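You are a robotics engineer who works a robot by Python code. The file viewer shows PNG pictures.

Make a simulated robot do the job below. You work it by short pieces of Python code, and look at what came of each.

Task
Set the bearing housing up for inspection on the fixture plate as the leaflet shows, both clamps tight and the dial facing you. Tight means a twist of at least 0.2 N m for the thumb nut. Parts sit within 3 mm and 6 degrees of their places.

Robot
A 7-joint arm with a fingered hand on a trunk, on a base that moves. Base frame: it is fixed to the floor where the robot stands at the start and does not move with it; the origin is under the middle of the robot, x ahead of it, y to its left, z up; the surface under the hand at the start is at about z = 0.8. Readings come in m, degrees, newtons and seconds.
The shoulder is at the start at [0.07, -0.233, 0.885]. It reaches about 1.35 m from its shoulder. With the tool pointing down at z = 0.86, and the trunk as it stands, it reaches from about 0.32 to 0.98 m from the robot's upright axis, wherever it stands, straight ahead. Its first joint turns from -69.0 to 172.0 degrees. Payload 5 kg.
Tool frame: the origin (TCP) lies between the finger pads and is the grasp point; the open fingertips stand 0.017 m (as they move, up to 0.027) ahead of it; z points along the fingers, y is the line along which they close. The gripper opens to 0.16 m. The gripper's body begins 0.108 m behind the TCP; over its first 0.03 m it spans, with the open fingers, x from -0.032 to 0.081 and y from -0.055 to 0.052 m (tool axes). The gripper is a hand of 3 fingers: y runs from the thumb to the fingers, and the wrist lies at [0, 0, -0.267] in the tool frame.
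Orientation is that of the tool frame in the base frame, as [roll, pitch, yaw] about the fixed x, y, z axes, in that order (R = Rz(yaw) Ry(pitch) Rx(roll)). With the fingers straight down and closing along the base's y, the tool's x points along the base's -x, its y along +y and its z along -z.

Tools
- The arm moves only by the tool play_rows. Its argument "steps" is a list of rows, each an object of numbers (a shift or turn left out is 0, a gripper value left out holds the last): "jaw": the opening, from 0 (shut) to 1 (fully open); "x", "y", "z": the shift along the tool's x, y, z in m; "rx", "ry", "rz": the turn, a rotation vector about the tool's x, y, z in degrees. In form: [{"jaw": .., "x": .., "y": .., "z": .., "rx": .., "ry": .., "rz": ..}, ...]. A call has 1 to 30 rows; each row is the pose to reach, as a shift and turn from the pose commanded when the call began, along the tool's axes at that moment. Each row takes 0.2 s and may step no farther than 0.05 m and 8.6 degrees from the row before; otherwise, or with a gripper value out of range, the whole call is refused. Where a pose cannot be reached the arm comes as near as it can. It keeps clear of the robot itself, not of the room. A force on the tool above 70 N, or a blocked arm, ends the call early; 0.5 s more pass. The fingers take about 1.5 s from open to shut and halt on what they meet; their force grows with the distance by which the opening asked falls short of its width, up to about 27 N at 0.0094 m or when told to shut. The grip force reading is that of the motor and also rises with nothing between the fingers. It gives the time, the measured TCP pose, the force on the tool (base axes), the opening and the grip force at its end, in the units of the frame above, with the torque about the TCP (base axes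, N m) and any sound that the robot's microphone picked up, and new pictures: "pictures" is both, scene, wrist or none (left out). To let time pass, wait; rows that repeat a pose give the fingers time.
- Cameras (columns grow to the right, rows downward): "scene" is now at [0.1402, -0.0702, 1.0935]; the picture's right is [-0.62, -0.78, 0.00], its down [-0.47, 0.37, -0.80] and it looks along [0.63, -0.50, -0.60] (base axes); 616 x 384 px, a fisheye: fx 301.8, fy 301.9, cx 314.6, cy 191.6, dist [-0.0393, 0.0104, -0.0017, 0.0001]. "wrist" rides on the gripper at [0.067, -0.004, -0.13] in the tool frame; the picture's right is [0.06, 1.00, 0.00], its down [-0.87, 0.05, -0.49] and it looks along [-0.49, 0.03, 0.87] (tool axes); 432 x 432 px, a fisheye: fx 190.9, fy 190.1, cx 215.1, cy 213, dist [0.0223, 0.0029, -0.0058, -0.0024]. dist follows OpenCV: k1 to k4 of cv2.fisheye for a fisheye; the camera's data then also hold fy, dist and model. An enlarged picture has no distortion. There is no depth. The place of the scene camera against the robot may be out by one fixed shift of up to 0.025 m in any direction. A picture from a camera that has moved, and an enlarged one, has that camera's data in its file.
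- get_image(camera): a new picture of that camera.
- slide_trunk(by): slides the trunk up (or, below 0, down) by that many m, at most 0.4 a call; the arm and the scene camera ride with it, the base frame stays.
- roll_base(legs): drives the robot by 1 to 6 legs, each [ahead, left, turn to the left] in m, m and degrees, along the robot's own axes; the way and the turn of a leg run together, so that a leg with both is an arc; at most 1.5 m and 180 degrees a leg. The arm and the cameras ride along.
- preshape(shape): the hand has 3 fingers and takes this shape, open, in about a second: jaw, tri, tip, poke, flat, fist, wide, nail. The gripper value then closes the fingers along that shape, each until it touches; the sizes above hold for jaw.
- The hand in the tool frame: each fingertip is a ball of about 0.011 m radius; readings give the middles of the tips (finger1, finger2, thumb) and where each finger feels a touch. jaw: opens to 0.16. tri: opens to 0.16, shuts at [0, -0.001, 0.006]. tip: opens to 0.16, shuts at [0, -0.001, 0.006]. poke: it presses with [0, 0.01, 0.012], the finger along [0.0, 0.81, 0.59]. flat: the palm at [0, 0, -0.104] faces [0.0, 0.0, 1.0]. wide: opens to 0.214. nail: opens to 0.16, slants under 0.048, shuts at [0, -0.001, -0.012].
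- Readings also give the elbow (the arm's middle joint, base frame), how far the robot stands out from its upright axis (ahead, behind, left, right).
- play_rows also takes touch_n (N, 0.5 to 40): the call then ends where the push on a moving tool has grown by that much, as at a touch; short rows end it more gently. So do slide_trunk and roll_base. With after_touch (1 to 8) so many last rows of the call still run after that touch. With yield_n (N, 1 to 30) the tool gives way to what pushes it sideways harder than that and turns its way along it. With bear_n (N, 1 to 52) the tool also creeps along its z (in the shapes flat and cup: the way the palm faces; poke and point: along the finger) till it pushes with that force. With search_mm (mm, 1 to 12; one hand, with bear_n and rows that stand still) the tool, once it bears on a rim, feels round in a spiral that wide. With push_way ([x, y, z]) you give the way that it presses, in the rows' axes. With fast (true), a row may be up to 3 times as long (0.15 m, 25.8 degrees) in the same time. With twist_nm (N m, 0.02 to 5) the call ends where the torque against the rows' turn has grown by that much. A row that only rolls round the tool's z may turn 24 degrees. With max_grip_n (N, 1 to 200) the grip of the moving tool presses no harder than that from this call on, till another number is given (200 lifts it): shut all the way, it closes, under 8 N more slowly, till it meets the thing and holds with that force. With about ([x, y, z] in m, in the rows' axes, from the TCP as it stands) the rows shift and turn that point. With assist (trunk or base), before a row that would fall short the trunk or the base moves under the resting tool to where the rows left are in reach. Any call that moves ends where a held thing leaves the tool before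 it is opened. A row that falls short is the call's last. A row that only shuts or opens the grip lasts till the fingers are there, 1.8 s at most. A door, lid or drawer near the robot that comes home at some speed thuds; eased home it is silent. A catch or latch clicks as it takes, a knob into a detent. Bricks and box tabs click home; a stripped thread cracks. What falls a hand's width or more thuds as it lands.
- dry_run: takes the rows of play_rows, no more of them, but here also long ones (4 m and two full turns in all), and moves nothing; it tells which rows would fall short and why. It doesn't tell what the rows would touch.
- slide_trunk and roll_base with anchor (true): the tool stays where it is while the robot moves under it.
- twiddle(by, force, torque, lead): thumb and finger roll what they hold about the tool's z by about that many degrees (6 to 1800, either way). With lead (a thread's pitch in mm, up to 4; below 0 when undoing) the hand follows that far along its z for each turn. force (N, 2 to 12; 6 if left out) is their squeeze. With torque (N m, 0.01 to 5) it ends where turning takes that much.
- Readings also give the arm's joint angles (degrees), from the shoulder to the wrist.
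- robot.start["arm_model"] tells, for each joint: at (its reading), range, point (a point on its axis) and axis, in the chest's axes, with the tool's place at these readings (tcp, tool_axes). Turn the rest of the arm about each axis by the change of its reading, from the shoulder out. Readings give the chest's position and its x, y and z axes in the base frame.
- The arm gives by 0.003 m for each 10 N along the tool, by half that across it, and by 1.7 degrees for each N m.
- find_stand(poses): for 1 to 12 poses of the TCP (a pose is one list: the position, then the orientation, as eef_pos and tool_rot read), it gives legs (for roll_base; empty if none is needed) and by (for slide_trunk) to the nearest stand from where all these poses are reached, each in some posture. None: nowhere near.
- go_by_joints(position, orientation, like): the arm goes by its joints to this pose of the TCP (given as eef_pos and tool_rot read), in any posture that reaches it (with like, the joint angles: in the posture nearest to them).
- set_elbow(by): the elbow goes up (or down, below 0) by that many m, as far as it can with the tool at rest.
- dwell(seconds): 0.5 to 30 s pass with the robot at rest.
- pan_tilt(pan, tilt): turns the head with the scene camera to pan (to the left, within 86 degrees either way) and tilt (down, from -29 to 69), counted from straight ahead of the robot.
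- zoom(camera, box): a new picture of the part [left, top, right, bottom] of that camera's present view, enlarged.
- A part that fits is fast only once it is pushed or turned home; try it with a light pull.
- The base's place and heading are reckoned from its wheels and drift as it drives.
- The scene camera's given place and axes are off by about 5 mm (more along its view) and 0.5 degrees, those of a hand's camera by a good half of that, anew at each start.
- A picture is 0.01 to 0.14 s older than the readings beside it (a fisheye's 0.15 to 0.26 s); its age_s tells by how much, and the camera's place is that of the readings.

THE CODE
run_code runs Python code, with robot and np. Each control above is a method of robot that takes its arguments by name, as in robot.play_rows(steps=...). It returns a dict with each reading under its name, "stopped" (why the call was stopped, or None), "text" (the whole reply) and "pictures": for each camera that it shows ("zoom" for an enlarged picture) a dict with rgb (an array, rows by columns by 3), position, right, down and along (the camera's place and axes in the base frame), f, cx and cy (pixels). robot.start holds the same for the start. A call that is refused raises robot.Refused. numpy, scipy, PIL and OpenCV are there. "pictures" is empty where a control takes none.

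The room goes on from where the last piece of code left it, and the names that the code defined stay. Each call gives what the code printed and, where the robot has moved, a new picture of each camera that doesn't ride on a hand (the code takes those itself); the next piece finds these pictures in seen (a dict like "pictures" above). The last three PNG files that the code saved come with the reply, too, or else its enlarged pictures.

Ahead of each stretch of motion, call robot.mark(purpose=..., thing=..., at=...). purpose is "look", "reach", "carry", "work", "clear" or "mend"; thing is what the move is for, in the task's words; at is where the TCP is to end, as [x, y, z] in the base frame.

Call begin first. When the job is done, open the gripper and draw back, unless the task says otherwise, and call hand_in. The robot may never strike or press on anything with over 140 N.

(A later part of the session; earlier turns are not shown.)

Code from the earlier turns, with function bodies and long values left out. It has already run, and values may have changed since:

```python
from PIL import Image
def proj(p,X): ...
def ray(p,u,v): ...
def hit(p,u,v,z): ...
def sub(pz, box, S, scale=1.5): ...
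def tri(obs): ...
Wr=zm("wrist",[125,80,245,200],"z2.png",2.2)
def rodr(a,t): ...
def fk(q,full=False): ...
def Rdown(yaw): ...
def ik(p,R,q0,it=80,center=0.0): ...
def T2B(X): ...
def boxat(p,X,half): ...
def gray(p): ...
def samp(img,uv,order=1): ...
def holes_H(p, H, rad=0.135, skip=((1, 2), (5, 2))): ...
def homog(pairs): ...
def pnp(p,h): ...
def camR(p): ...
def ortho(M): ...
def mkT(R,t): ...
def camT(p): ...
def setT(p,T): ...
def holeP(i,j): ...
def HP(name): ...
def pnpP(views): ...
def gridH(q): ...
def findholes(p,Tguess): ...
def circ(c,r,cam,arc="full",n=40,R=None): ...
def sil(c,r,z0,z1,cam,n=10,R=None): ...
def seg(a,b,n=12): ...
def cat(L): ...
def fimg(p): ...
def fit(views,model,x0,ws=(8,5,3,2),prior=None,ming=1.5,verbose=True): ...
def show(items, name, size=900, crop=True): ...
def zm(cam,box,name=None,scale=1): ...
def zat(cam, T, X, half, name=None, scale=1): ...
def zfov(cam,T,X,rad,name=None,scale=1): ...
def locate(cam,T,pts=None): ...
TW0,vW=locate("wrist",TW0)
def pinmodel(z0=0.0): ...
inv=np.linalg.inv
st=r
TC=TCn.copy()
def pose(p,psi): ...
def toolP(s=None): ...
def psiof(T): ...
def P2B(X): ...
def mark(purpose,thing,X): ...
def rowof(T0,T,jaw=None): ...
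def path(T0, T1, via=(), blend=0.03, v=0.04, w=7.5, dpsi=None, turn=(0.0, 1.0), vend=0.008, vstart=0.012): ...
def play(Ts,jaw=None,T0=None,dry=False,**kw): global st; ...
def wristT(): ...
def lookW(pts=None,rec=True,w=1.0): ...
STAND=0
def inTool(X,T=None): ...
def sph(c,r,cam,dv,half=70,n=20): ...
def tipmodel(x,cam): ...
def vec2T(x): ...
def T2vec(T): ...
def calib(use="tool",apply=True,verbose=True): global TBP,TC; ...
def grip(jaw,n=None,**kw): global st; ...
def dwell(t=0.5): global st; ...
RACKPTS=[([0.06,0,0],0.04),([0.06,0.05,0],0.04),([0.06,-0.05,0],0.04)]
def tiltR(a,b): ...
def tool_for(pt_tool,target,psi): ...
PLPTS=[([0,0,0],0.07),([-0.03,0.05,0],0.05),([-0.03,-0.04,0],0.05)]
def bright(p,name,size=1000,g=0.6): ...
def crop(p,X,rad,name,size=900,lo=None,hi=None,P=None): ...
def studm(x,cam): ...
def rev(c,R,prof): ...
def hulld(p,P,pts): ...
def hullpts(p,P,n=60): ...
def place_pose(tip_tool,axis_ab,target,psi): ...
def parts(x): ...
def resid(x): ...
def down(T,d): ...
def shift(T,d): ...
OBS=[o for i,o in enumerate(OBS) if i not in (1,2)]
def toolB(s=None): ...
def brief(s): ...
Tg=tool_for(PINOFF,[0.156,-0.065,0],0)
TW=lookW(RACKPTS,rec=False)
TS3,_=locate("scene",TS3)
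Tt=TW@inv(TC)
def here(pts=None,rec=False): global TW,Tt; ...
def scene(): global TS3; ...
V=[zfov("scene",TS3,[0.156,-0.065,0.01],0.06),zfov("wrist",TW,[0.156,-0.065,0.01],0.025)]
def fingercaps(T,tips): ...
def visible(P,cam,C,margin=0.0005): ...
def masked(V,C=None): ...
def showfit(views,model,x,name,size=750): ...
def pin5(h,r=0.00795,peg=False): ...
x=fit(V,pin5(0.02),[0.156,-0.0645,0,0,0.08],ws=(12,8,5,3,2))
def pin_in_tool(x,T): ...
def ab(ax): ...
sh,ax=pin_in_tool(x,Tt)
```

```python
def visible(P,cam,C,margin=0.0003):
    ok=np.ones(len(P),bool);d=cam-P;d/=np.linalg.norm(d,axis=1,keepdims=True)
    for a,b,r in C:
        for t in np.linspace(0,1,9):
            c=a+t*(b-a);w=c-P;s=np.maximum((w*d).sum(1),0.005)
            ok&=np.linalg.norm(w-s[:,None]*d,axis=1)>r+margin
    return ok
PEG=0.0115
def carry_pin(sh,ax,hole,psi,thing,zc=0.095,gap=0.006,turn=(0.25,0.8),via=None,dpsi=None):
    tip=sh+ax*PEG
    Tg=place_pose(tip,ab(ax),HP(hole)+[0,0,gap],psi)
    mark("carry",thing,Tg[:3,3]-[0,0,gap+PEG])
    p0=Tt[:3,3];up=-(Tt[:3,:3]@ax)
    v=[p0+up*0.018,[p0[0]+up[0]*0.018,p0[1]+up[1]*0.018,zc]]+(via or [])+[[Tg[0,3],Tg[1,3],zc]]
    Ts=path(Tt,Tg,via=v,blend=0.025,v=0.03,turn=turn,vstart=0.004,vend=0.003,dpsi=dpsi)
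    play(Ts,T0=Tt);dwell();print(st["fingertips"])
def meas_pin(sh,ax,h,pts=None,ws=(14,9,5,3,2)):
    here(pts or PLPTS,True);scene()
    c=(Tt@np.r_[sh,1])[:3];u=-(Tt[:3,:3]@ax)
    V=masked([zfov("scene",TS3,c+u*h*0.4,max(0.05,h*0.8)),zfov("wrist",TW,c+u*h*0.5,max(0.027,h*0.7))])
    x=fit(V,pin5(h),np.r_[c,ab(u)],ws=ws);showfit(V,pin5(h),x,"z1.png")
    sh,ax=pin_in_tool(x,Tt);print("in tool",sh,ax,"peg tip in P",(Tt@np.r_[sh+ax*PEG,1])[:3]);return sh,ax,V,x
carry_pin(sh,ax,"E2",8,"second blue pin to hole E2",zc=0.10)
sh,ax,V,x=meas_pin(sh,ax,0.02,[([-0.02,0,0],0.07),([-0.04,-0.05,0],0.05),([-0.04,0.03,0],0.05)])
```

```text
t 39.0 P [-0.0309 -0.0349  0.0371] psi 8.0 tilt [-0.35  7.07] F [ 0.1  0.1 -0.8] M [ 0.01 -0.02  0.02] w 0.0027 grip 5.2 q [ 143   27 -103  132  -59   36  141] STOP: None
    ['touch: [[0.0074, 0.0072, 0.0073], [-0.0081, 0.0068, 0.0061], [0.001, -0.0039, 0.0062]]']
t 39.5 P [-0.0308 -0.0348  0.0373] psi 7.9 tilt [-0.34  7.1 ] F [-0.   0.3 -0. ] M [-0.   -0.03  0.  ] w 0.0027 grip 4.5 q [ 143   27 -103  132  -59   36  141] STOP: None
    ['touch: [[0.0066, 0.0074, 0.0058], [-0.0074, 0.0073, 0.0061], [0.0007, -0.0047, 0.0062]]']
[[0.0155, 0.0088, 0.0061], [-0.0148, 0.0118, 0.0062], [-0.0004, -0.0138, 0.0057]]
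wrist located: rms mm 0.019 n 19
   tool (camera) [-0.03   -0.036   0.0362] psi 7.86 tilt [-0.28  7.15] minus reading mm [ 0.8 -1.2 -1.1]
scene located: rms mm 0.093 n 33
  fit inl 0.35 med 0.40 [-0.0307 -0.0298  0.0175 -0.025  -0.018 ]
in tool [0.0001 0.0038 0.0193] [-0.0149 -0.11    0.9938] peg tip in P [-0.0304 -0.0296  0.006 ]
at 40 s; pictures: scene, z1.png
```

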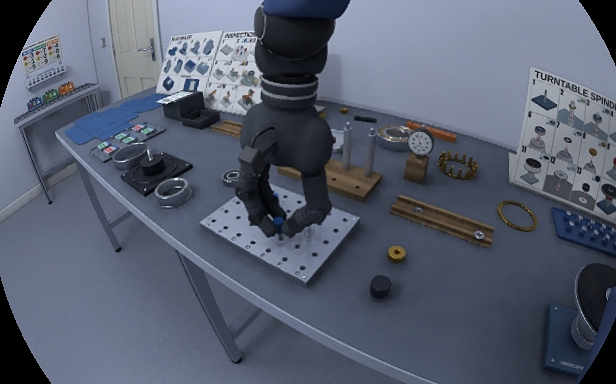

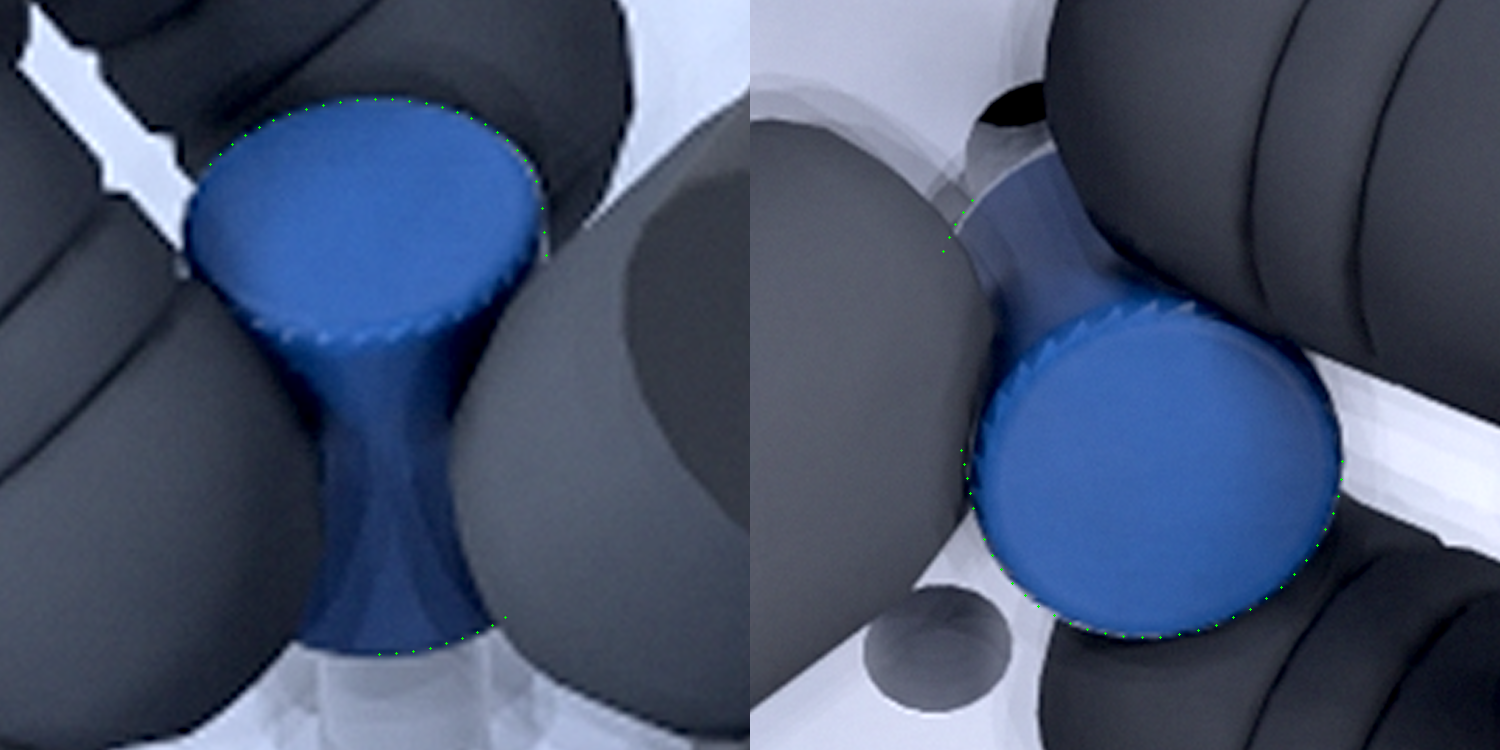

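```python
def insert_pin(sh,ax,hole,psi,thing,left=0.002,level=0.6,touch=5,gap0=0.003):
    tip=sh+ax*PEG;a0=ab(ax)
    Ts=[]
    for z in [gap0,0.0015,0,-0.0015,-0.003,-0.005,-0.007,-0.0085,-(PEG-left)]:
        f=1-level*np.clip((-z-0.003)/0.006,0,1)
        if z<-(PEG-left): continue
        Ts.append(place_pose(sh+ax*(PEG+min(z,0)*0.8),a0*f,HP(hole)+[0,0,z-min(z,0)*0.8],psi))
    mark("work",thing,Ts[-1][:3,3])
    play([Ts[0]]+Ts,T0=Tt,touch_n=touch);dwell()
P_E2=[([-0.02,0,0],0.07),([-0.04,-0.05,0],0.05),([-0.04,0.03,0],0.05)]
insert_pin(sh,ax,"E2",8,"second blue pin into hole E2")
sh,ax,V,x=meas_pin(sh,ax,0.02,P_E2)
```

```text
t 41.8 P [-0.03   -0.0329  0.0222] psi 8.4 tilt [-0.65  2.79] F [ 0.3 -0.3 -0. ] M [ 0.02 -0.02 -0.01] w 0.0035 grip 4.8 q [ 142   24 -105  130  -60   39  140] STOP: None
    ['touch: [[0.0072, 0.0071, 0.0057], [-0.0087, 0.0071, 0.0055], [0.001, -0.0037, 0.0057]]']
t 42.3 P [-0.0299 -0.0329  0.0222] psi 8.4 tilt [-0.64  2.8 ] F [ 0.2 -0.3 -0.3] M [ 0.01 -0.01  0.03] w 0.0035 grip 4.8 q [ 142   24 -105  130  -60   39  140] STOP: None
    ['touch: [[0.0069, 0.0072, 0.0057], [-0.0076, 0.0076, 0.005], [0.0012, -0.0041, 0.006]]']
wrist located: rms mm 0.018 n 19
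   tool (camera) [-0.0296 -0.034   0.0232] psi 8.35 tilt [-0.56  2.85] minus reading mm [ 0.4 -1.1  1. ]
scene located: rms mm 0.068 n 28
  fit inl 0.35 med 0.38 [-0.0302 -0.0298  0.0042 -0.0343  0.0909]
in tool [-0.      0.0032  0.0192] [-0.0232 -0.1451  0.9891] peg tip in P [-0.0298 -0.0309 -0.0072]
at 42 s; pictures: scene, z1.png
```

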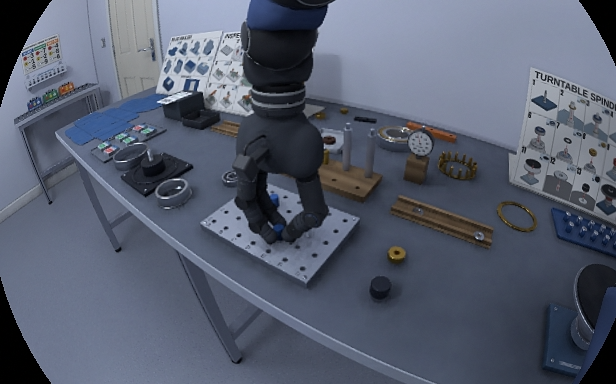

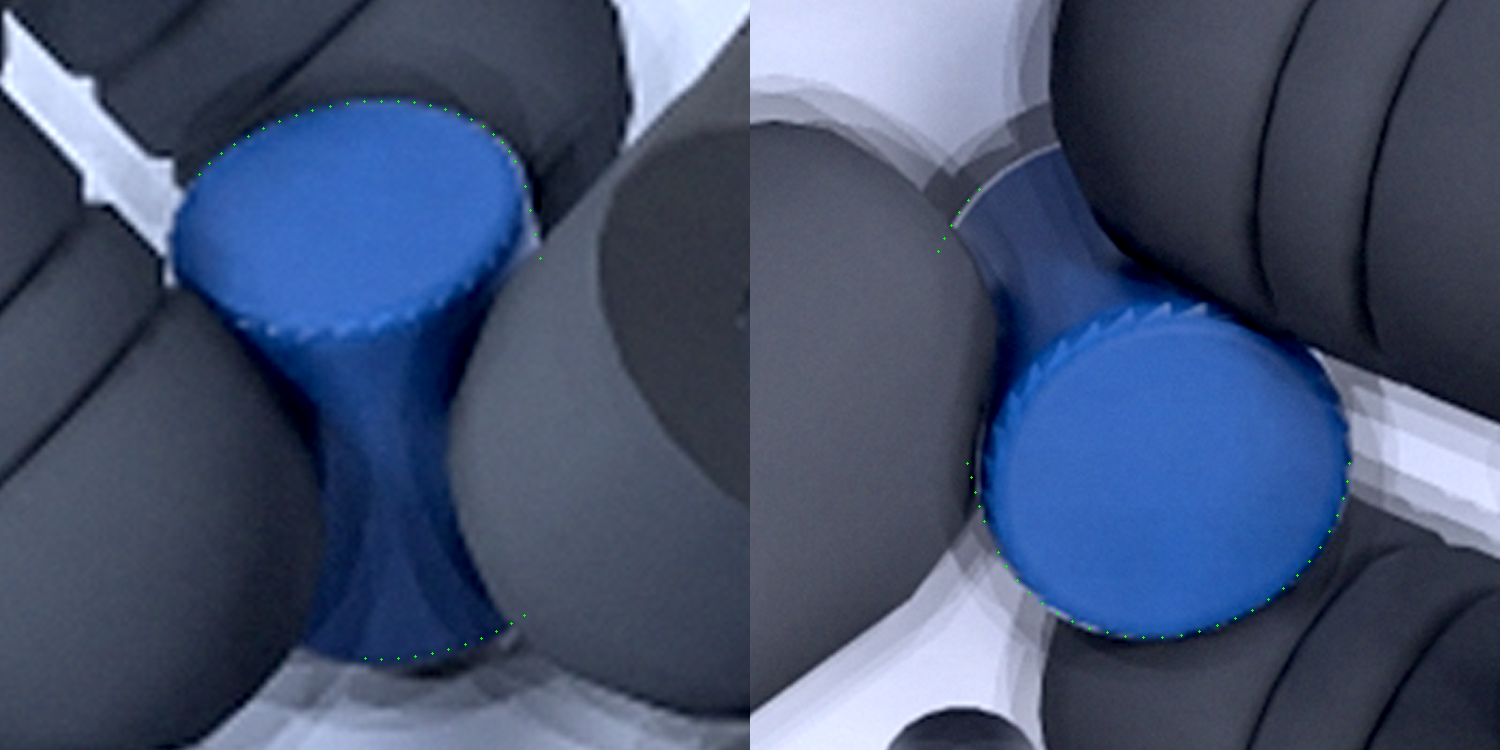

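```python
PINOFF=np.array([0,0.0042,0.0215])
def release(thing,jaw,dz=0.0,n=3):
    mark("clear",thing,Tt[:3,3]+[0,0,0.07])
    if dz: play([shift(Tt,[0,0,-dz])]*2,[None,jaw],T0=Tt);return shift(Tt,[0,0,-dz])
    play([Tt],[jaw],T0=Tt);return Tt
def reach_pin(T0,xy,psi,thing,h=0.02,off=None,zc=0.085,via=None,turn=(0.2,0.7),jaw=0.14,dpsi=None,pts=None):
    Tg=tool_for(PINOFF if off is None else off,[xy[0],xy[1],0],psi)
    mark("reach",thing,Tg[:3,3]);p0=T0[:3,3]
    Ts=path(T0,Tg,via=[[p0[0],p0[1],zc]]+(via or [])+[[Tg[0,3],Tg[1,3],zc]],blend=0.03,v=0.03,turn=turn,vend=0.003,dpsi=dpsi)
    play(Ts,jaw,T0=T0);dwell();here(pts or RACKPTS,True)
    print("err mm",((Tt[:3,3]-Tg[:3,3])*1000).round(1));return Tg
T0=release("second blue pin",0.14,dz=0.0015);print(st["fingertips"])
here(P_E2)
V=masked([zfov("wrist",TW,HP("E2")+[0,0,0.01],0.027)]);x=fit(V,pin5(0.02),np.r_[HP("E2"),0,0],prior=[1e-4,1e-4,1,1,1],ws=(20,12,8,4,2));showfit(V,pin5(0.02),x,"z1.png",600)
```

```text
t 44.2 P [-0.0283 -0.032   0.0212] psi 8.3 tilt [-0.64  2.83] F [-0.4  0.2  2.6] M [-0.08 -0.03 -0.01] w 0.023 grip 0.1 q [ 142   24 -105  130  -60   38  140] STOP: None
    ['touch: [-, -, [-0.0037, -0.0256, 0.0192]]']
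[[0.0143, 0.0218, 0.0063], [-0.0152, 0.0228, 0.0059], [-0.0002, -0.0233, 0.0046]]
wrist located: rms mm 0.023 n 20
   tool (camera) [-0.029  -0.034   0.0216] psi 8.34 tilt [-0.52  2.83] minus reading mm [-0.7 -2.   0.4]
  fit inl 0.94 med 0.26 [-0.0301 -0.0298  0.0009 -0.0113 -0.0041]
at 44 s; pictures: scene, z1.png
```

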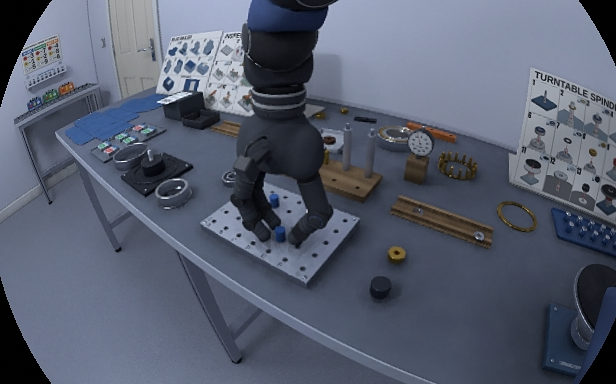

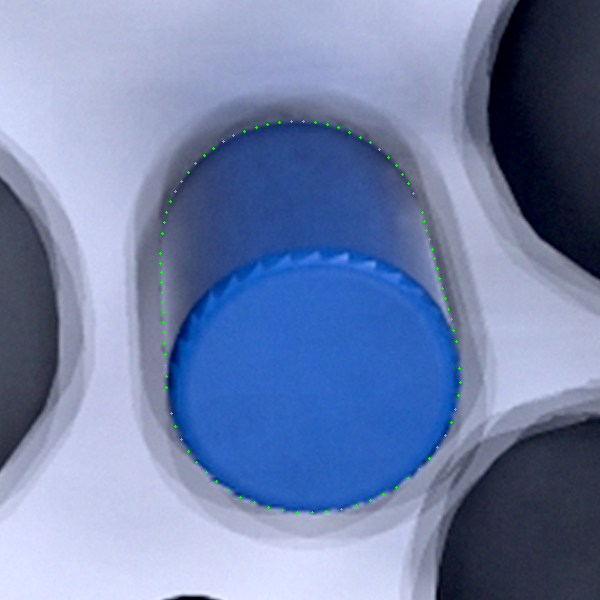

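```python
Tg=reach_pin(Tt,(0.156,0.035),0,"first red pin")
scene()
for hname in ("C4","E2"):
    V=[zfov("scene",TS3,HP(hname)+[0,0,0.01],0.05)];x=fit(V,pin5(0.02),np.r_[HP(hname),0,0],prior=[1e-5,1e-5,1,1e-3,1e-3])
def close_pin(Tg,xy,h,n=7,jaw=0.14,pts=None):
    play([Tg,Tg],[jaw,0],T0=Tt,max_grip_n=n);print(st["fingertips"])
    return meas_pin(inTool([xy[0],xy[1],0],Tg),np.array([0,0,1.]),h,pts or RACKPTS)
e=Tt[:3,3]-Tg[:3,3]
if np.abs(e).max()<0.003: sh,ax,V,x=close_pin(Tg,(0.156,0.035),0.02)
```

```text
t 47.0 P [0.1577 0.0316 0.0204] psi -0.2 tilt [-0.18 -0.36] F [ 0.2 -0.1  3.1] M [-0.05 -0.01  0.  ] w 0.0226 grip 0.0 q [ 140   21 -119  109  -67   40  121] STOP: None
    ['touch: [[0.0132, 0.0208, 0.0192], -, [-0.0017, -0.026, 0.0188]]']
t 47.5 P [0.1577 0.0316 0.0204] psi -0.2 tilt [-0.19 -0.37] F [ 0.2 -0.3  3.3] M [-0.04  0.03  0.01] w 0.0226 grip 0.1 q [ 140   21 -119  109  -67   40  121] STOP: None
    ['touch: [[0.0128, 0.0204, 0.019], -, [-0.002, -0.026, 0.0186]]']
wrist located: rms mm 0.016 n 19
   tool (camera) [0.1564 0.0299 0.0204] psi -0.29 tilt [-0.14 -0.4 ] minus reading mm [-1.3 -1.8  0. ]
err mm [ 0.4 -0.9 -1.1]
scene located: rms mm 0.092 n 53
  fit inl 0.97 med 0.37 [0.0299 0.03   0.0004 0.     0.0001]
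  fit inl 0.88 med 0.35 [-0.0302 -0.03    0.0005  0.0076  0.0003]
t 48.4 P [0.1574 0.032  0.0219] psi 0.3 tilt [ 0.23 -0.31] F [ 0.2 -1.1  1.6] M [-0.08 -0.04  0.02] w 0.0075 grip 0.0 q [ 140   21 -119  110  -67   40  120] STOP: None
    ['touch: [-, -, [0.003, -0.0175, 0.0181]]']
[[0.015, 0.0144, 0.006], [-0.0149, 0.0155, 0.0064], [0.0002, -0.0168, 0.005]]
wrist located: rms mm 0.017 n 19
   tool (camera) [0.1559 0.0307 0.0207] psi 0.22 tilt [ 0.22 -0.2 ] minus reading mm [-1.6 -1.3 -1.2]
scene located: rms mm 0.092 n 53
  fit inl 0.54 med 0.42 [0.1559 0.0349 0.0005 0.0111 0.0073]
in tool [0.     0.0043 0.0202] [ 0.015  -0.0038  0.9999] peg tip in P [ 0.1558  0.0348 -0.011 ]
at 48 s; pictures: scene, z1.png
```

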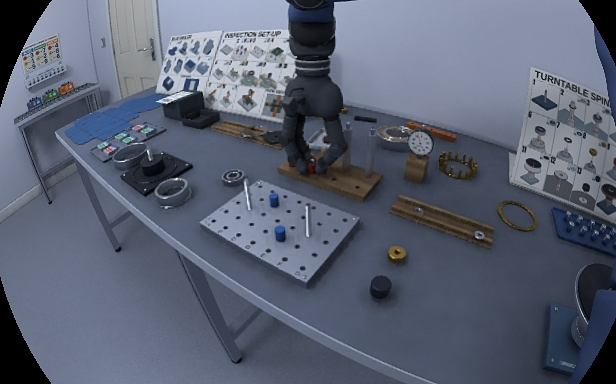

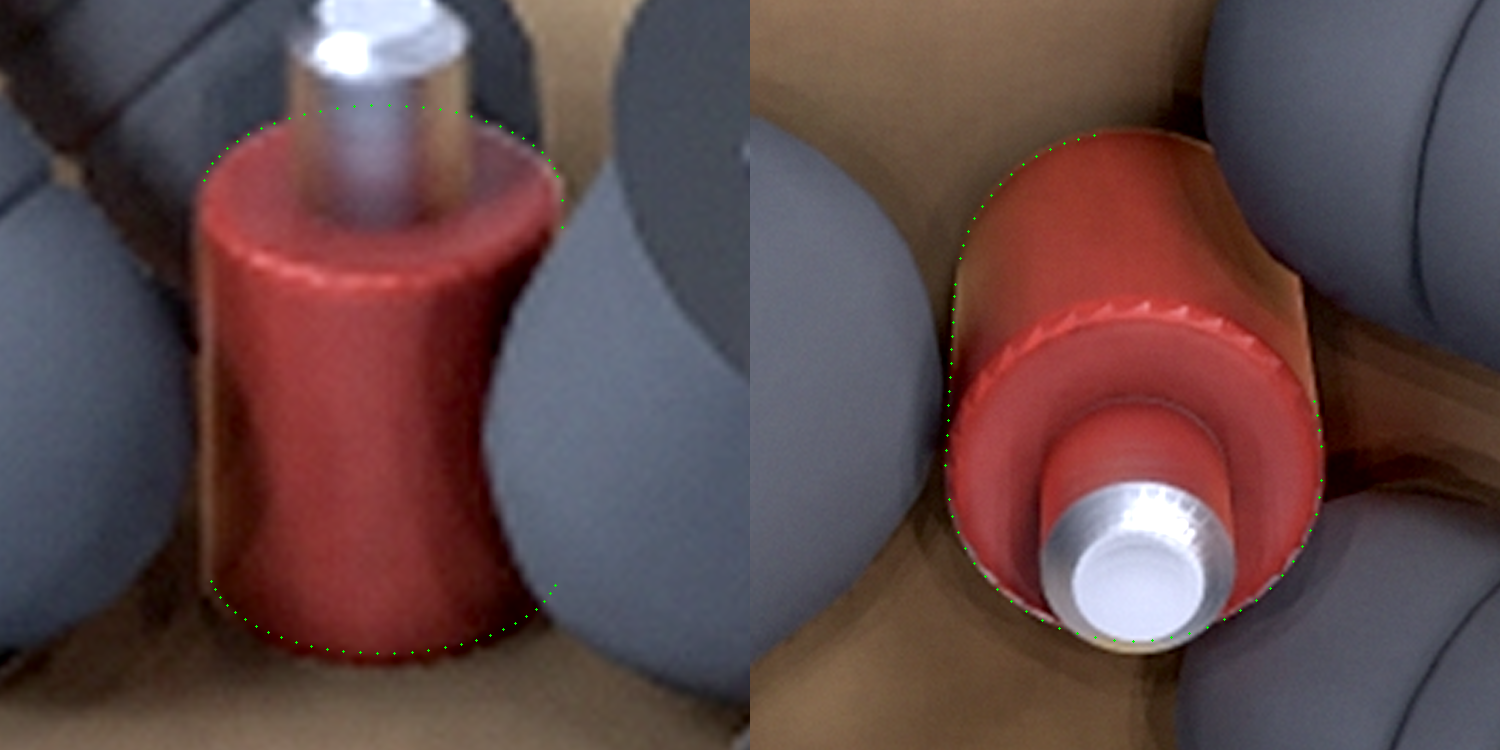

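```python
PINOFF=np.array([0,0.0042,0.0227])
T1=shift(Tt,[0,0,0.0016])
play([T1,T1,T1],[0,0,0],T0=Tt,max_grip_n=7);print(st["fingertips"])
sh,ax,V,x=meas_pin(sh+[0,0,0.0016],ax,0.02,RACKPTS)
```

```text
t 49.2 P [0.1549 0.0311 0.0205] psi 0.2 tilt [ 0.2  -0.12] F [ 0.9 -0.4 -0. ] M [-0.01  0.03  0.02] w 0.0032 grip 7.0 q [ 140   22 -119  110  -67   40  121] STOP: None
    ['touch: [[0.0065, 0.0083, 0.0053], [-0.0081, 0.0091, 0.0049], [-0.0003, -0.0021, 0.005]]']
[[0.0152, 0.0105, 0.0061], [-0.0152, 0.014, 0.0056], [0.0007, -0.0121, 0.0039]]
wrist located: rms mm 0.014 n 19
   tool (camera) [0.1554 0.0305 0.0211] psi 0.20 tilt [ 0.21 -0.14] minus reading mm [ 0.4 -0.6  0.6]
scene located: rms mm 0.093 n 53
  fit inl 0.19 med 0.86 [ 0.1584  0.0343  0.0011 -0.2348 -0.0573]
in tool [-0.003   0.0039  0.0199] [-0.2292  0.0583  0.9716] peg tip in P [ 0.1611  0.035  -0.01  ]
at 49 s; pictures: scene, z1.png
```

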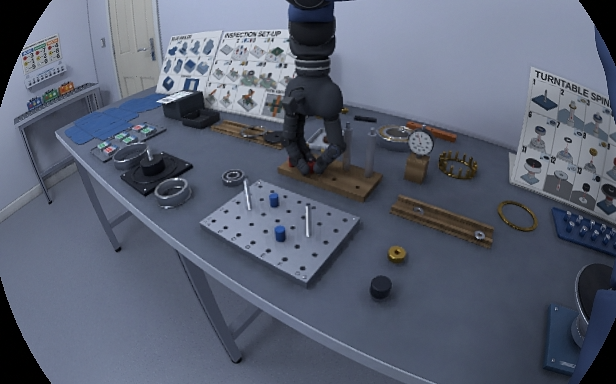

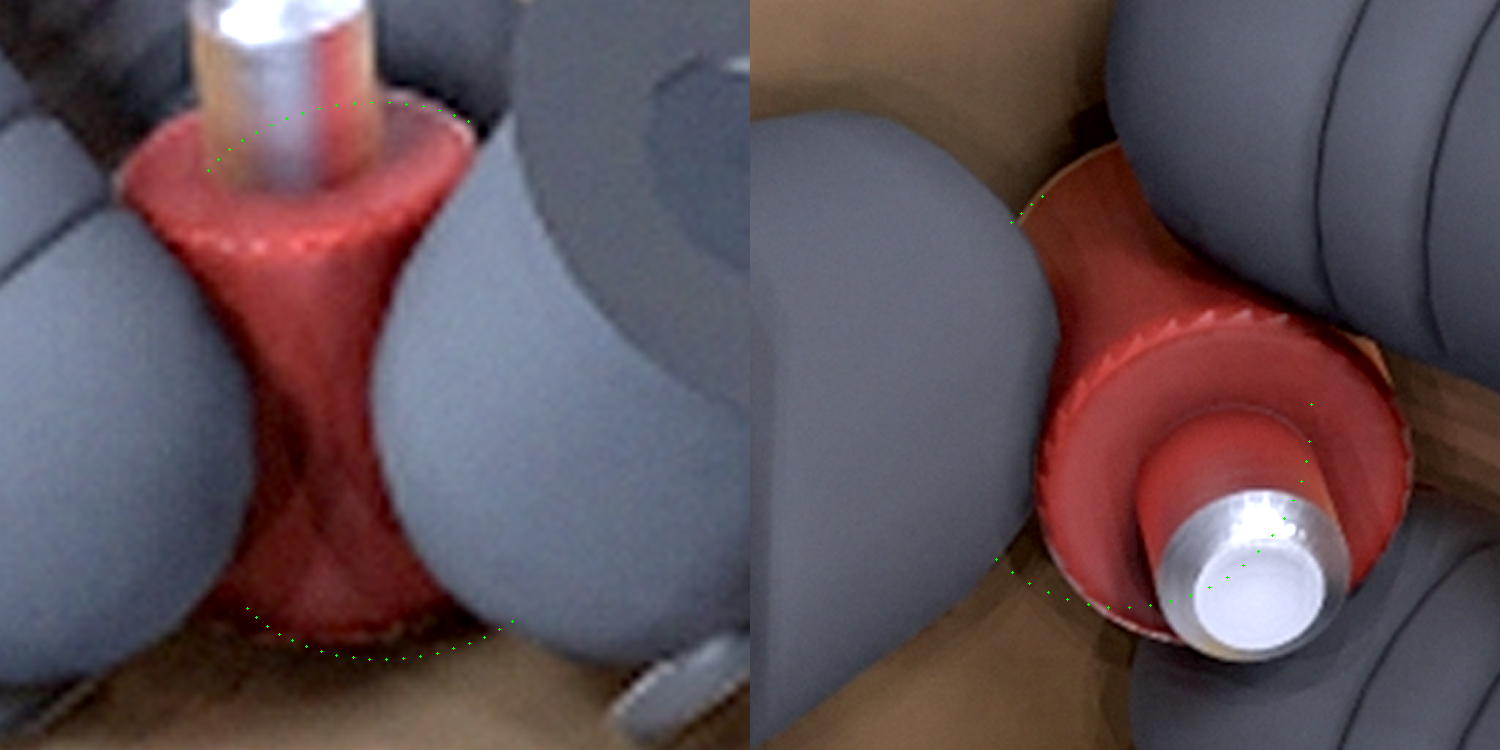

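```python
def score(V,model,x):
    tot=0;n=0
    for p in V:
        P,Tn=cat(model(x,p["position"]));uv=proj(p,P);t=proj(p,P+1e-4*Tn)-uv;t/=np.linalg.norm(t,axis=1,keepdims=True)+1e-12;nn=np.c_[-t[:,1],t[:,0]]
        m=p["mask"](P,uv) if "mask" in p else np.ones(len(P),bool)
        g=np.sqrt(sum((samp(ch,uv+nn)-samp(ch,uv-nn))**2 for ch in fimg(p)))
        tot+=np.sqrt(g[m]).sum();n+=m.sum()
    return tot/max(n,25)
def meas_pin(sh,ax,h,pts=None,ws=(9,5,3,2),starts=((0,0),(0,0.06),(0,0.12),(0,-0.06),(0.05,0.03),(-0.05,0.03)),piv=0.0,loc=True):
    if loc: here(pts or PLPTS,True);scene()
    c=(Tt@np.r_[sh,1])[:3];u=-(Tt[:3,:3]@ax)
    V=masked([zfov("scene",TS3,c+u*h*0.4,max(0.05,h*0.8)),zfov("wrist",TW,c+u*h*0.5,max(0.027,h*0.7))])
    best=[]
    for s in starts:
        d=Tt[:3,:3]@np.array([s[0],s[1],0]);u2=u+d;u2/=np.linalg.norm(u2)
        x=fit(V,pin5(h),np.r_[c-d*piv,ab(u2)],ws=ws,verbose=False);best.append((score(V,pin5(h),x),x))
    best.sort(key=lambda t:-t[0]);x=best[0][1];print("scores",[round(b[0],2) for b in best],x);showfit(V,pin5(h),x,"z1.png",600)
    sh,ax=pin_in_tool(x,Tt);print("in tool",sh,ax,"peg tip in P",(Tt@np.r_[sh+ax*PEG,1])[:3]);return sh,ax,V,x
sh,ax,V,x=meas_pin(inTool([0.156,0.0352,0.0008],Tt),np.array([0,0,1.]),0.02,loc=False)
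```

```text
scores [np.float64(4.98), np.float64(4.92), np.float64(4.72), np.float64(3.65), np.float64(3.48), np.float64(3.47)] [ 0.1565  0.035   0.0009 -0.0055  0.1432]
in tool [-0.001   0.0046  0.0202] [-0.0013 -0.1402  0.9901] peg tip in P [ 0.1565  0.0334 -0.0105]
at 49 s; pictures: z1.png
```

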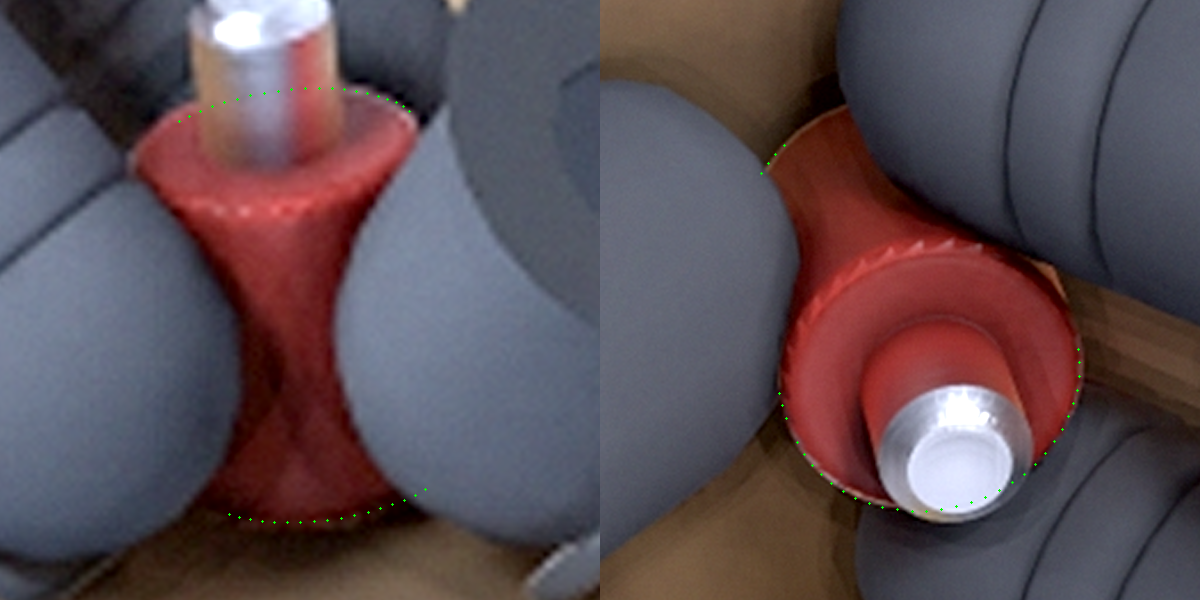

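```python
carry_pin(sh,ax,"E4",10,"first red pin to hole E4",zc=0.085)
P_E4=[([0,0,0],0.07),([-0.01,-0.06,0],0.05),([-0.03,0.03,0],0.05)]
sh,ax,V,x=meas_pin(sh,ax,0.02,P_E4,starts=((0,0),(0,0.04),(0,-0.04),(0.04,0),(-0.04,0)),piv=0.014)
```

```text
t 52.1 P [ 0.0298 -0.0371  0.0385] psi 10.1 tilt [-1.76  7.85] F [1.5 0.8 0.8] M [-0.03 -0.03  0.02] w 0.0032 grip 7.0 q [ 143   31 -108  129  -60   37  130] STOP: None
    ['touch: [[0.0071, 0.0071, 0.006], [-0.0081, 0.0085, 0.0042], [-0.0008, -0.002, 0.0049]]']
t 52.6 P [ 0.0299 -0.037   0.0387] psi 10.1 tilt [-1.75  7.86] F [-0.2 -0.2 -0.5] M [-0.02 -0.   -0.02] w 0.0032 grip 7.4 q [ 143   31 -108  129  -60   37  130] STOP: None
    ['touch: [[0.007, 0.0077, 0.0057], [-0.0084, 0.009, 0.0054], [-0.0012, -0.0023, 0.0054]]']
[[0.0152, 0.0105, 0.0061], [-0.0152, 0.014, 0.0056], [0.0007, -0.0121, 0.0039]]
wrist located: rms mm 0.016 n 29
   tool (camera) [ 0.0292 -0.0388  0.038 ] psi 10.03 tilt [-1.73  7.98] minus reading mm [-0.7 -1.8 -0.7]
scene located: rms mm 0.091 n 45
scores [np.float64(6.87), np.float64(6.87), np.float64(6.86), np.float64(6.85), np.float64(6.73)] [ 0.0289 -0.0309  0.0188 -0.0061 -0.0104]
in tool [-0.0012  0.005   0.0201] [-0.0134 -0.1334  0.991 ] peg tip in P [ 0.029  -0.0308  0.0073]
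at 53 s; pictures: scene, z1.png
```

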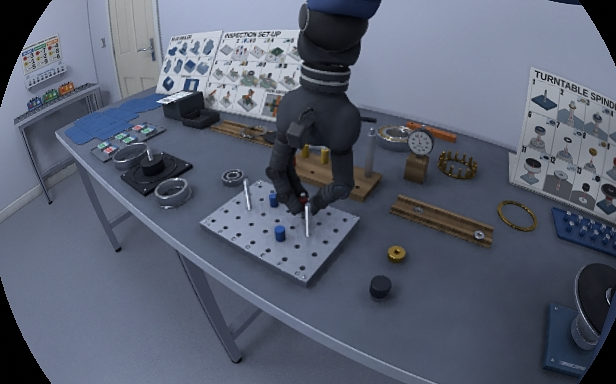

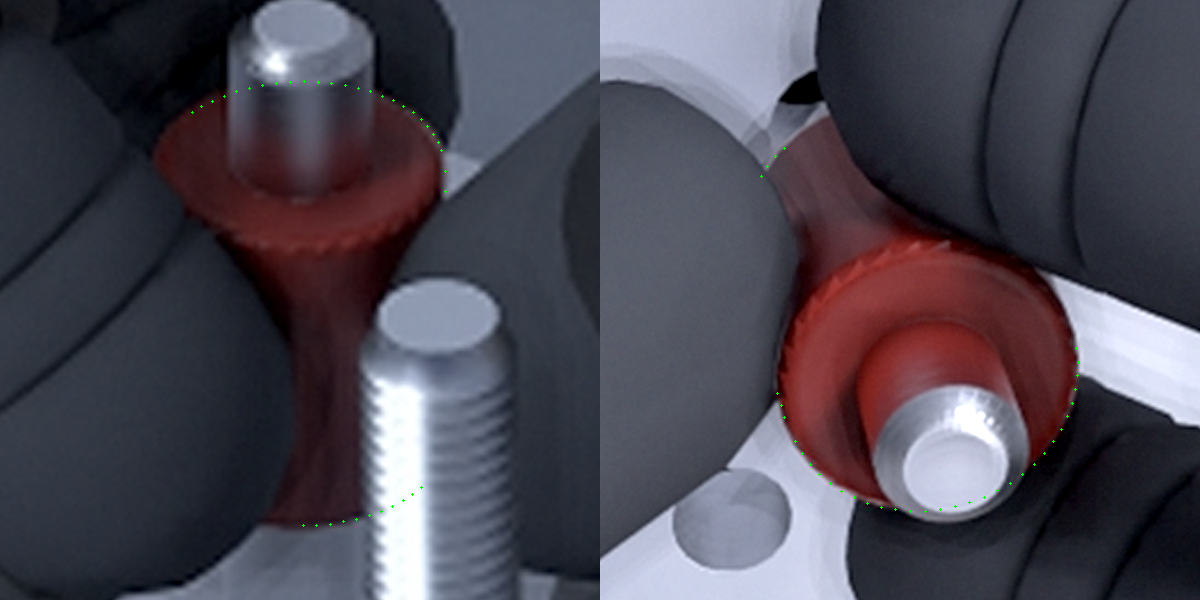

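```python
insert_pin(sh,ax,"E4",10,"first red pin into hole E4",left=0.0025)
ST=((0,0),(0,0.04),(0,-0.04),(0.04,0),(-0.04,0))
sh,ax,V,x=meas_pin(sh,ax,0.02,P_E4,starts=ST,piv=0.014)
```

```text
t 54.6 P [ 0.0324 -0.0331  0.031 ] psi 10.0 tilt [-1.95  6.7 ] F [0.5 0.6 0.7] M [ 0.03 -0.03  0.03] w 0.0027 grip 6.4 q [ 143   30 -109  128  -60   37  130] STOP: stopped in row 8: the force on the tool changed by as much as was asked; the commanded pose now lies on the row's line, as far along as the tool got
    ['touch: [[0.008, 0.0066, 0.0057], [-0.0081, 0.0092, 0.0062], [0.0003, -0.0026, 0.0041]]']
t 55.2 P [ 0.0317 -0.0345  0.0313] psi 10.1 tilt [-1.77  6.17] F [0.5 0.2 1.1] M [-0.   -0.01  0.01] w 0.0021 grip 6.5 q [ 143   29 -109  128  -60   37  130] STOP: None
    ['touch: [[0.0071, 0.0072, 0.0051], [-0.0081, 0.0093, 0.0061], [0.0002, -0.0016, 0.005]]']
wrist located: rms mm 0.019 n 29
   tool (camera) [ 0.0314 -0.0359  0.0304] psi 10.01 tilt [-1.7   6.43] minus reading mm [-0.3 -1.4 -0.8]
scene located: rms mm 0.092 n 42
scores [np.float64(6.1), np.float64(6.09), np.float64(6.09), np.float64(5.97), np.float64(5.94)] [ 0.03   -0.0277  0.0123  0.0453 -0.0173]
in tool [-0.0002  0.0061  0.019 ] [ 0.0318 -0.0908  0.9954] peg tip in P [ 0.0295 -0.0275  0.0008]
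at 55 s; pictures: scene, z1.png
```

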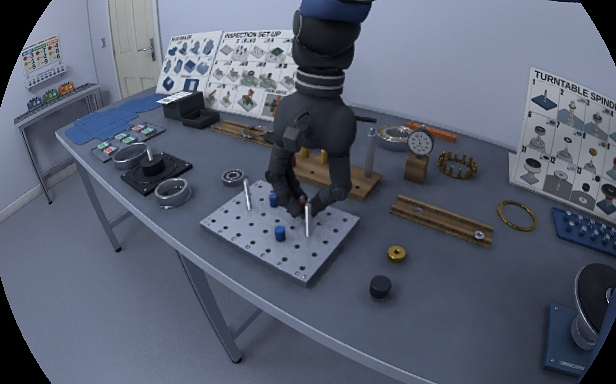

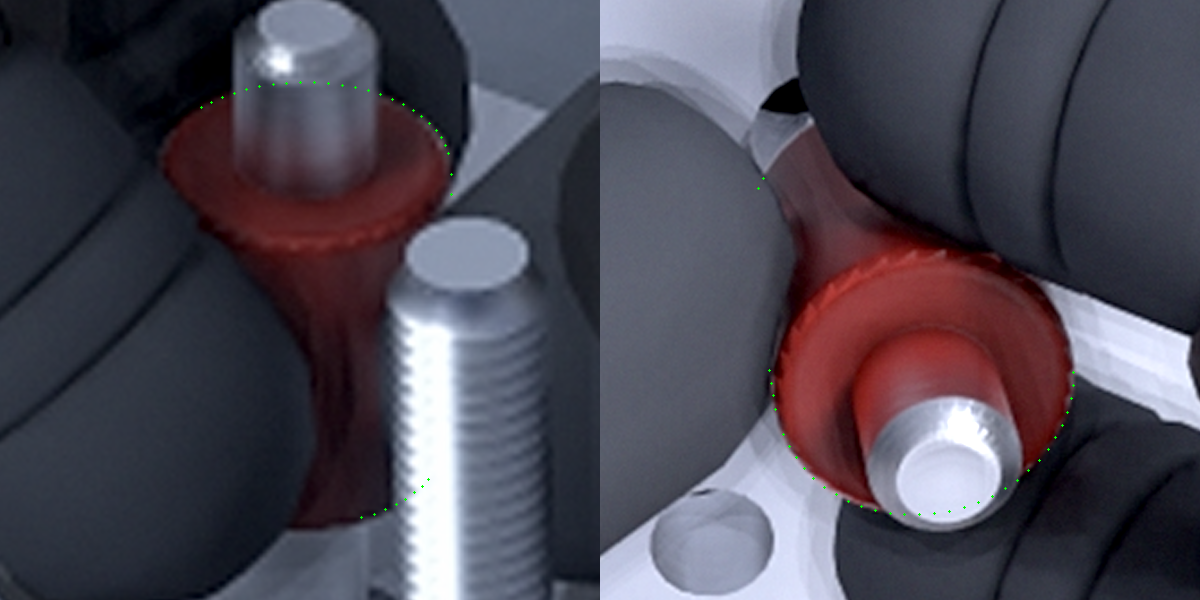

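```python
PEG=0.012
mark("mend","red pin on the rim of E4",Tt[:3,3])
T1=place_pose(sh+ax*PEG,ab(ax),HP("E4")+[0,0,0.0015],10)
play([shift(Tt,[0,0,0.0015]),T1,T1],T0=Tt);dwell()
sh,ax,V,x=meas_pin(sh,ax,0.02,P_E4,starts=ST,piv=0.014);print((Tt[:3,3]-T1[:3,3])*1000)
```

```text
t 56.4 P [ 0.0311 -0.037   0.033 ] psi 10.1 tilt [1.03 4.94] F [ 0.1 -0.5 -0.3] M [-0.01  0.   -0.01] w 0.002 grip 6.8 q [ 144   28 -109  128  -62   37  130] STOP: None
    ['touch: [[0.0074, 0.007, 0.006], [-0.0086, 0.0089, 0.0059], [0.0005, -0.0022, 0.0052]]']
t 56.9 P [ 0.0311 -0.0369  0.0329] psi 10.1 tilt [1.02 4.94] F [-0.1  0.1 -0.4] M [-0.05 -0.01  0.  ] w 0.002 grip 7.1 q [ 144   28 -109  128  -62   37  130] STOP: None
    ['touch: [[0.0065, 0.007, 0.0056], [-0.0083, 0.0091, 0.0057], [-0.0001, -0.0023, 0.0048]]']
wrist located: rms mm 0.025 n 31
   tool (camera) [ 0.0313 -0.038   0.032 ] psi 9.98 tilt [1.14 5.03] minus reading mm [ 0.1 -1.1 -0.9]
scene located: rms mm 0.093 n 42
scores [np.float64(5.91), np.float64(5.87), np.float64(5.86), np.float64(5.79), np.float64(5.73)] [ 0.0329 -0.0284  0.0131 -0.1161 -0.1015]
in tool [-0.0027  0.0076  0.0198] [-0.0968 -0.0031  0.9953] peg tip in P [ 0.0343 -0.0272  0.0012]
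[ 0.6729 -0.1184  0.18  ]
at 57 s; pictures: scene, z1.png
```

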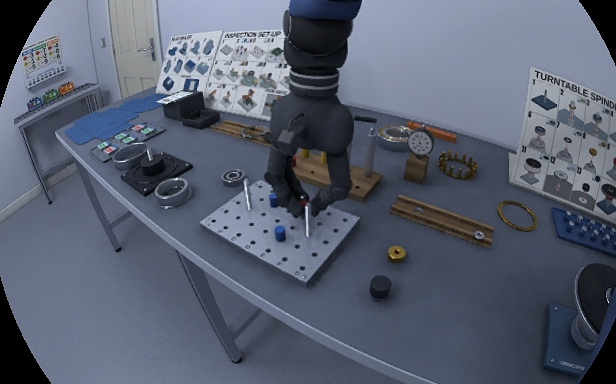

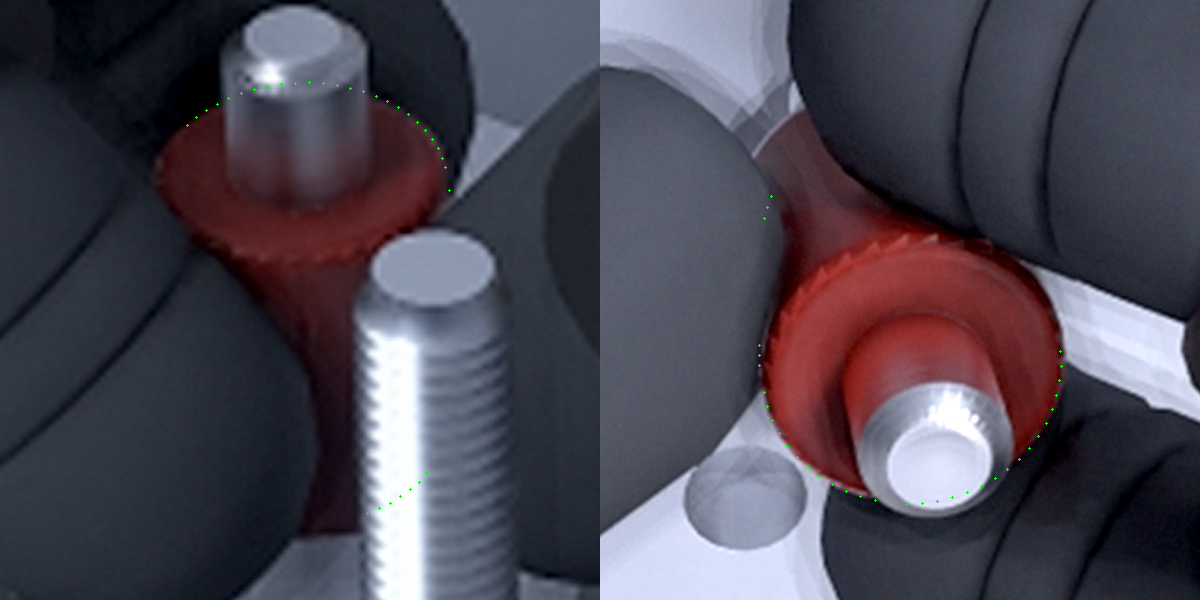

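```python
def tipm(c0,h):
    def m(x,cam):
        c=np.array([c0[0]+x[4],c0[1]+x[5],0])
        return [circ(c+[0,0,x[0]],x[1],cam,"full"),circ(c+[0,0,x[2]],x[3],cam,"near"),sil(c,x[3],h+0.001,x[2]-0.0005,cam,n=5),circ(c+[0,0,h-0.0005],0.00785,cam,"far"),sil(c,0.00795,0.002,h-0.001,cam)]
    return m
TIPS={}
Wr2=setT(dict(Wr,cx=Wr["cx"]-0.4,cy=Wr["cy"]-0.4),TW0)
for k,xy,h,x0 in (("red",(0.156,0.085),0.02,[0.029,0.0027,0.0277,0.0039,0,0]),("yel",(0.204,0.085),0.03,[0.037,0.0017,0.036,0.0028,0,0])):
    V=[zfov("scene",TS3,[xy[0],xy[1],h],0.04),Wr2]
    x=fit(V,tipm(xy,h),x0,ws=(3,2,1.5),prior=[1,1,1,1,2e-4,2e-4]);TIPS[k]=x[:4];showfit(V,tipm(xy,h),x,"f_%s.png"%k,600)
def fingercaps(T,tips):
    tips=np.array(tips,float);C=[]
    for k in range(3):
        t=tips[k]
        if k<2: a=t+[0,0.0195,-0.017];b=a+[0,0.014,-0.039];r0=0.0105
        else: a=t+[0,-0.0115,-0.022];b=a+[0,-0.022,-0.033];r0=0.0115
        for u,v,r in ((t,a,r0),(a,b,0.0135)): C.append(((T@np.r_[u,1])[:3],(T@np.r_[v,1])[:3],r))
    for y in (0.06,-0.06): C+= [(np.array([0,y,z]),np.array([0,y,z+0.0275]),0.0045) for z in (0,0.0275)]
    return C
TIPK=None
def pin5(h,r=0.00795):
    def m(x,cam):
        R=tiltR(x[3],x[4]);c=np.array(x[:3])
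        L=[sil(c,r,0.001,h-0.001,cam,n=int(h*700),R=R),circ(c+R@[0,0,h-0.0005],r-0.0001,cam,"far",R=R,n=60),circ(c+R@[0,0,0.0006],r-0.0001,cam,"near",R=R,n=80)]
        if TIPK:
            t=TIPS[TIPK];L+=[circ(c+R@[0,0,t[0]],t[1],cam,"full",R=R),sil(c,t[3],h+0.001,t[2]-0.0005,cam,n=8,R=R),circ(c+R@[0,0,t[2]],t[3],cam,"near",R=R)]
        return L
    return m
TIPK="red"
sh,ax,V,x=meas_pin(np.array([-0.0008,0.0053,0.0195]),np.array([0.0,-0.12,0.993]),0.02,loc=False,starts=ST,piv=0.014)
```

```text
fit inl 0.68 med 0.30 [0.0265 0.0032 0.0268 0.0037 0.0001 0.0001]
  fit inl 0.54 med 0.20 [ 0.0348  0.0014  0.0332  0.0011 -0.0002  0.0003]
scores [np.float64(5.26), np.float64(5.26), np.float64(5.26), np.float64(5.26), np.float64(5.25)] [ 0.0301 -0.0303  0.0141  0.0084 -0.006 ]
in tool [0.0004 0.0062 0.0185] [ 0.0422 -0.0756  0.9962] peg tip in P [ 0.03   -0.0303  0.0021]
at 57 s; pictures: f_red.png, f_yel.png, z1.png
```

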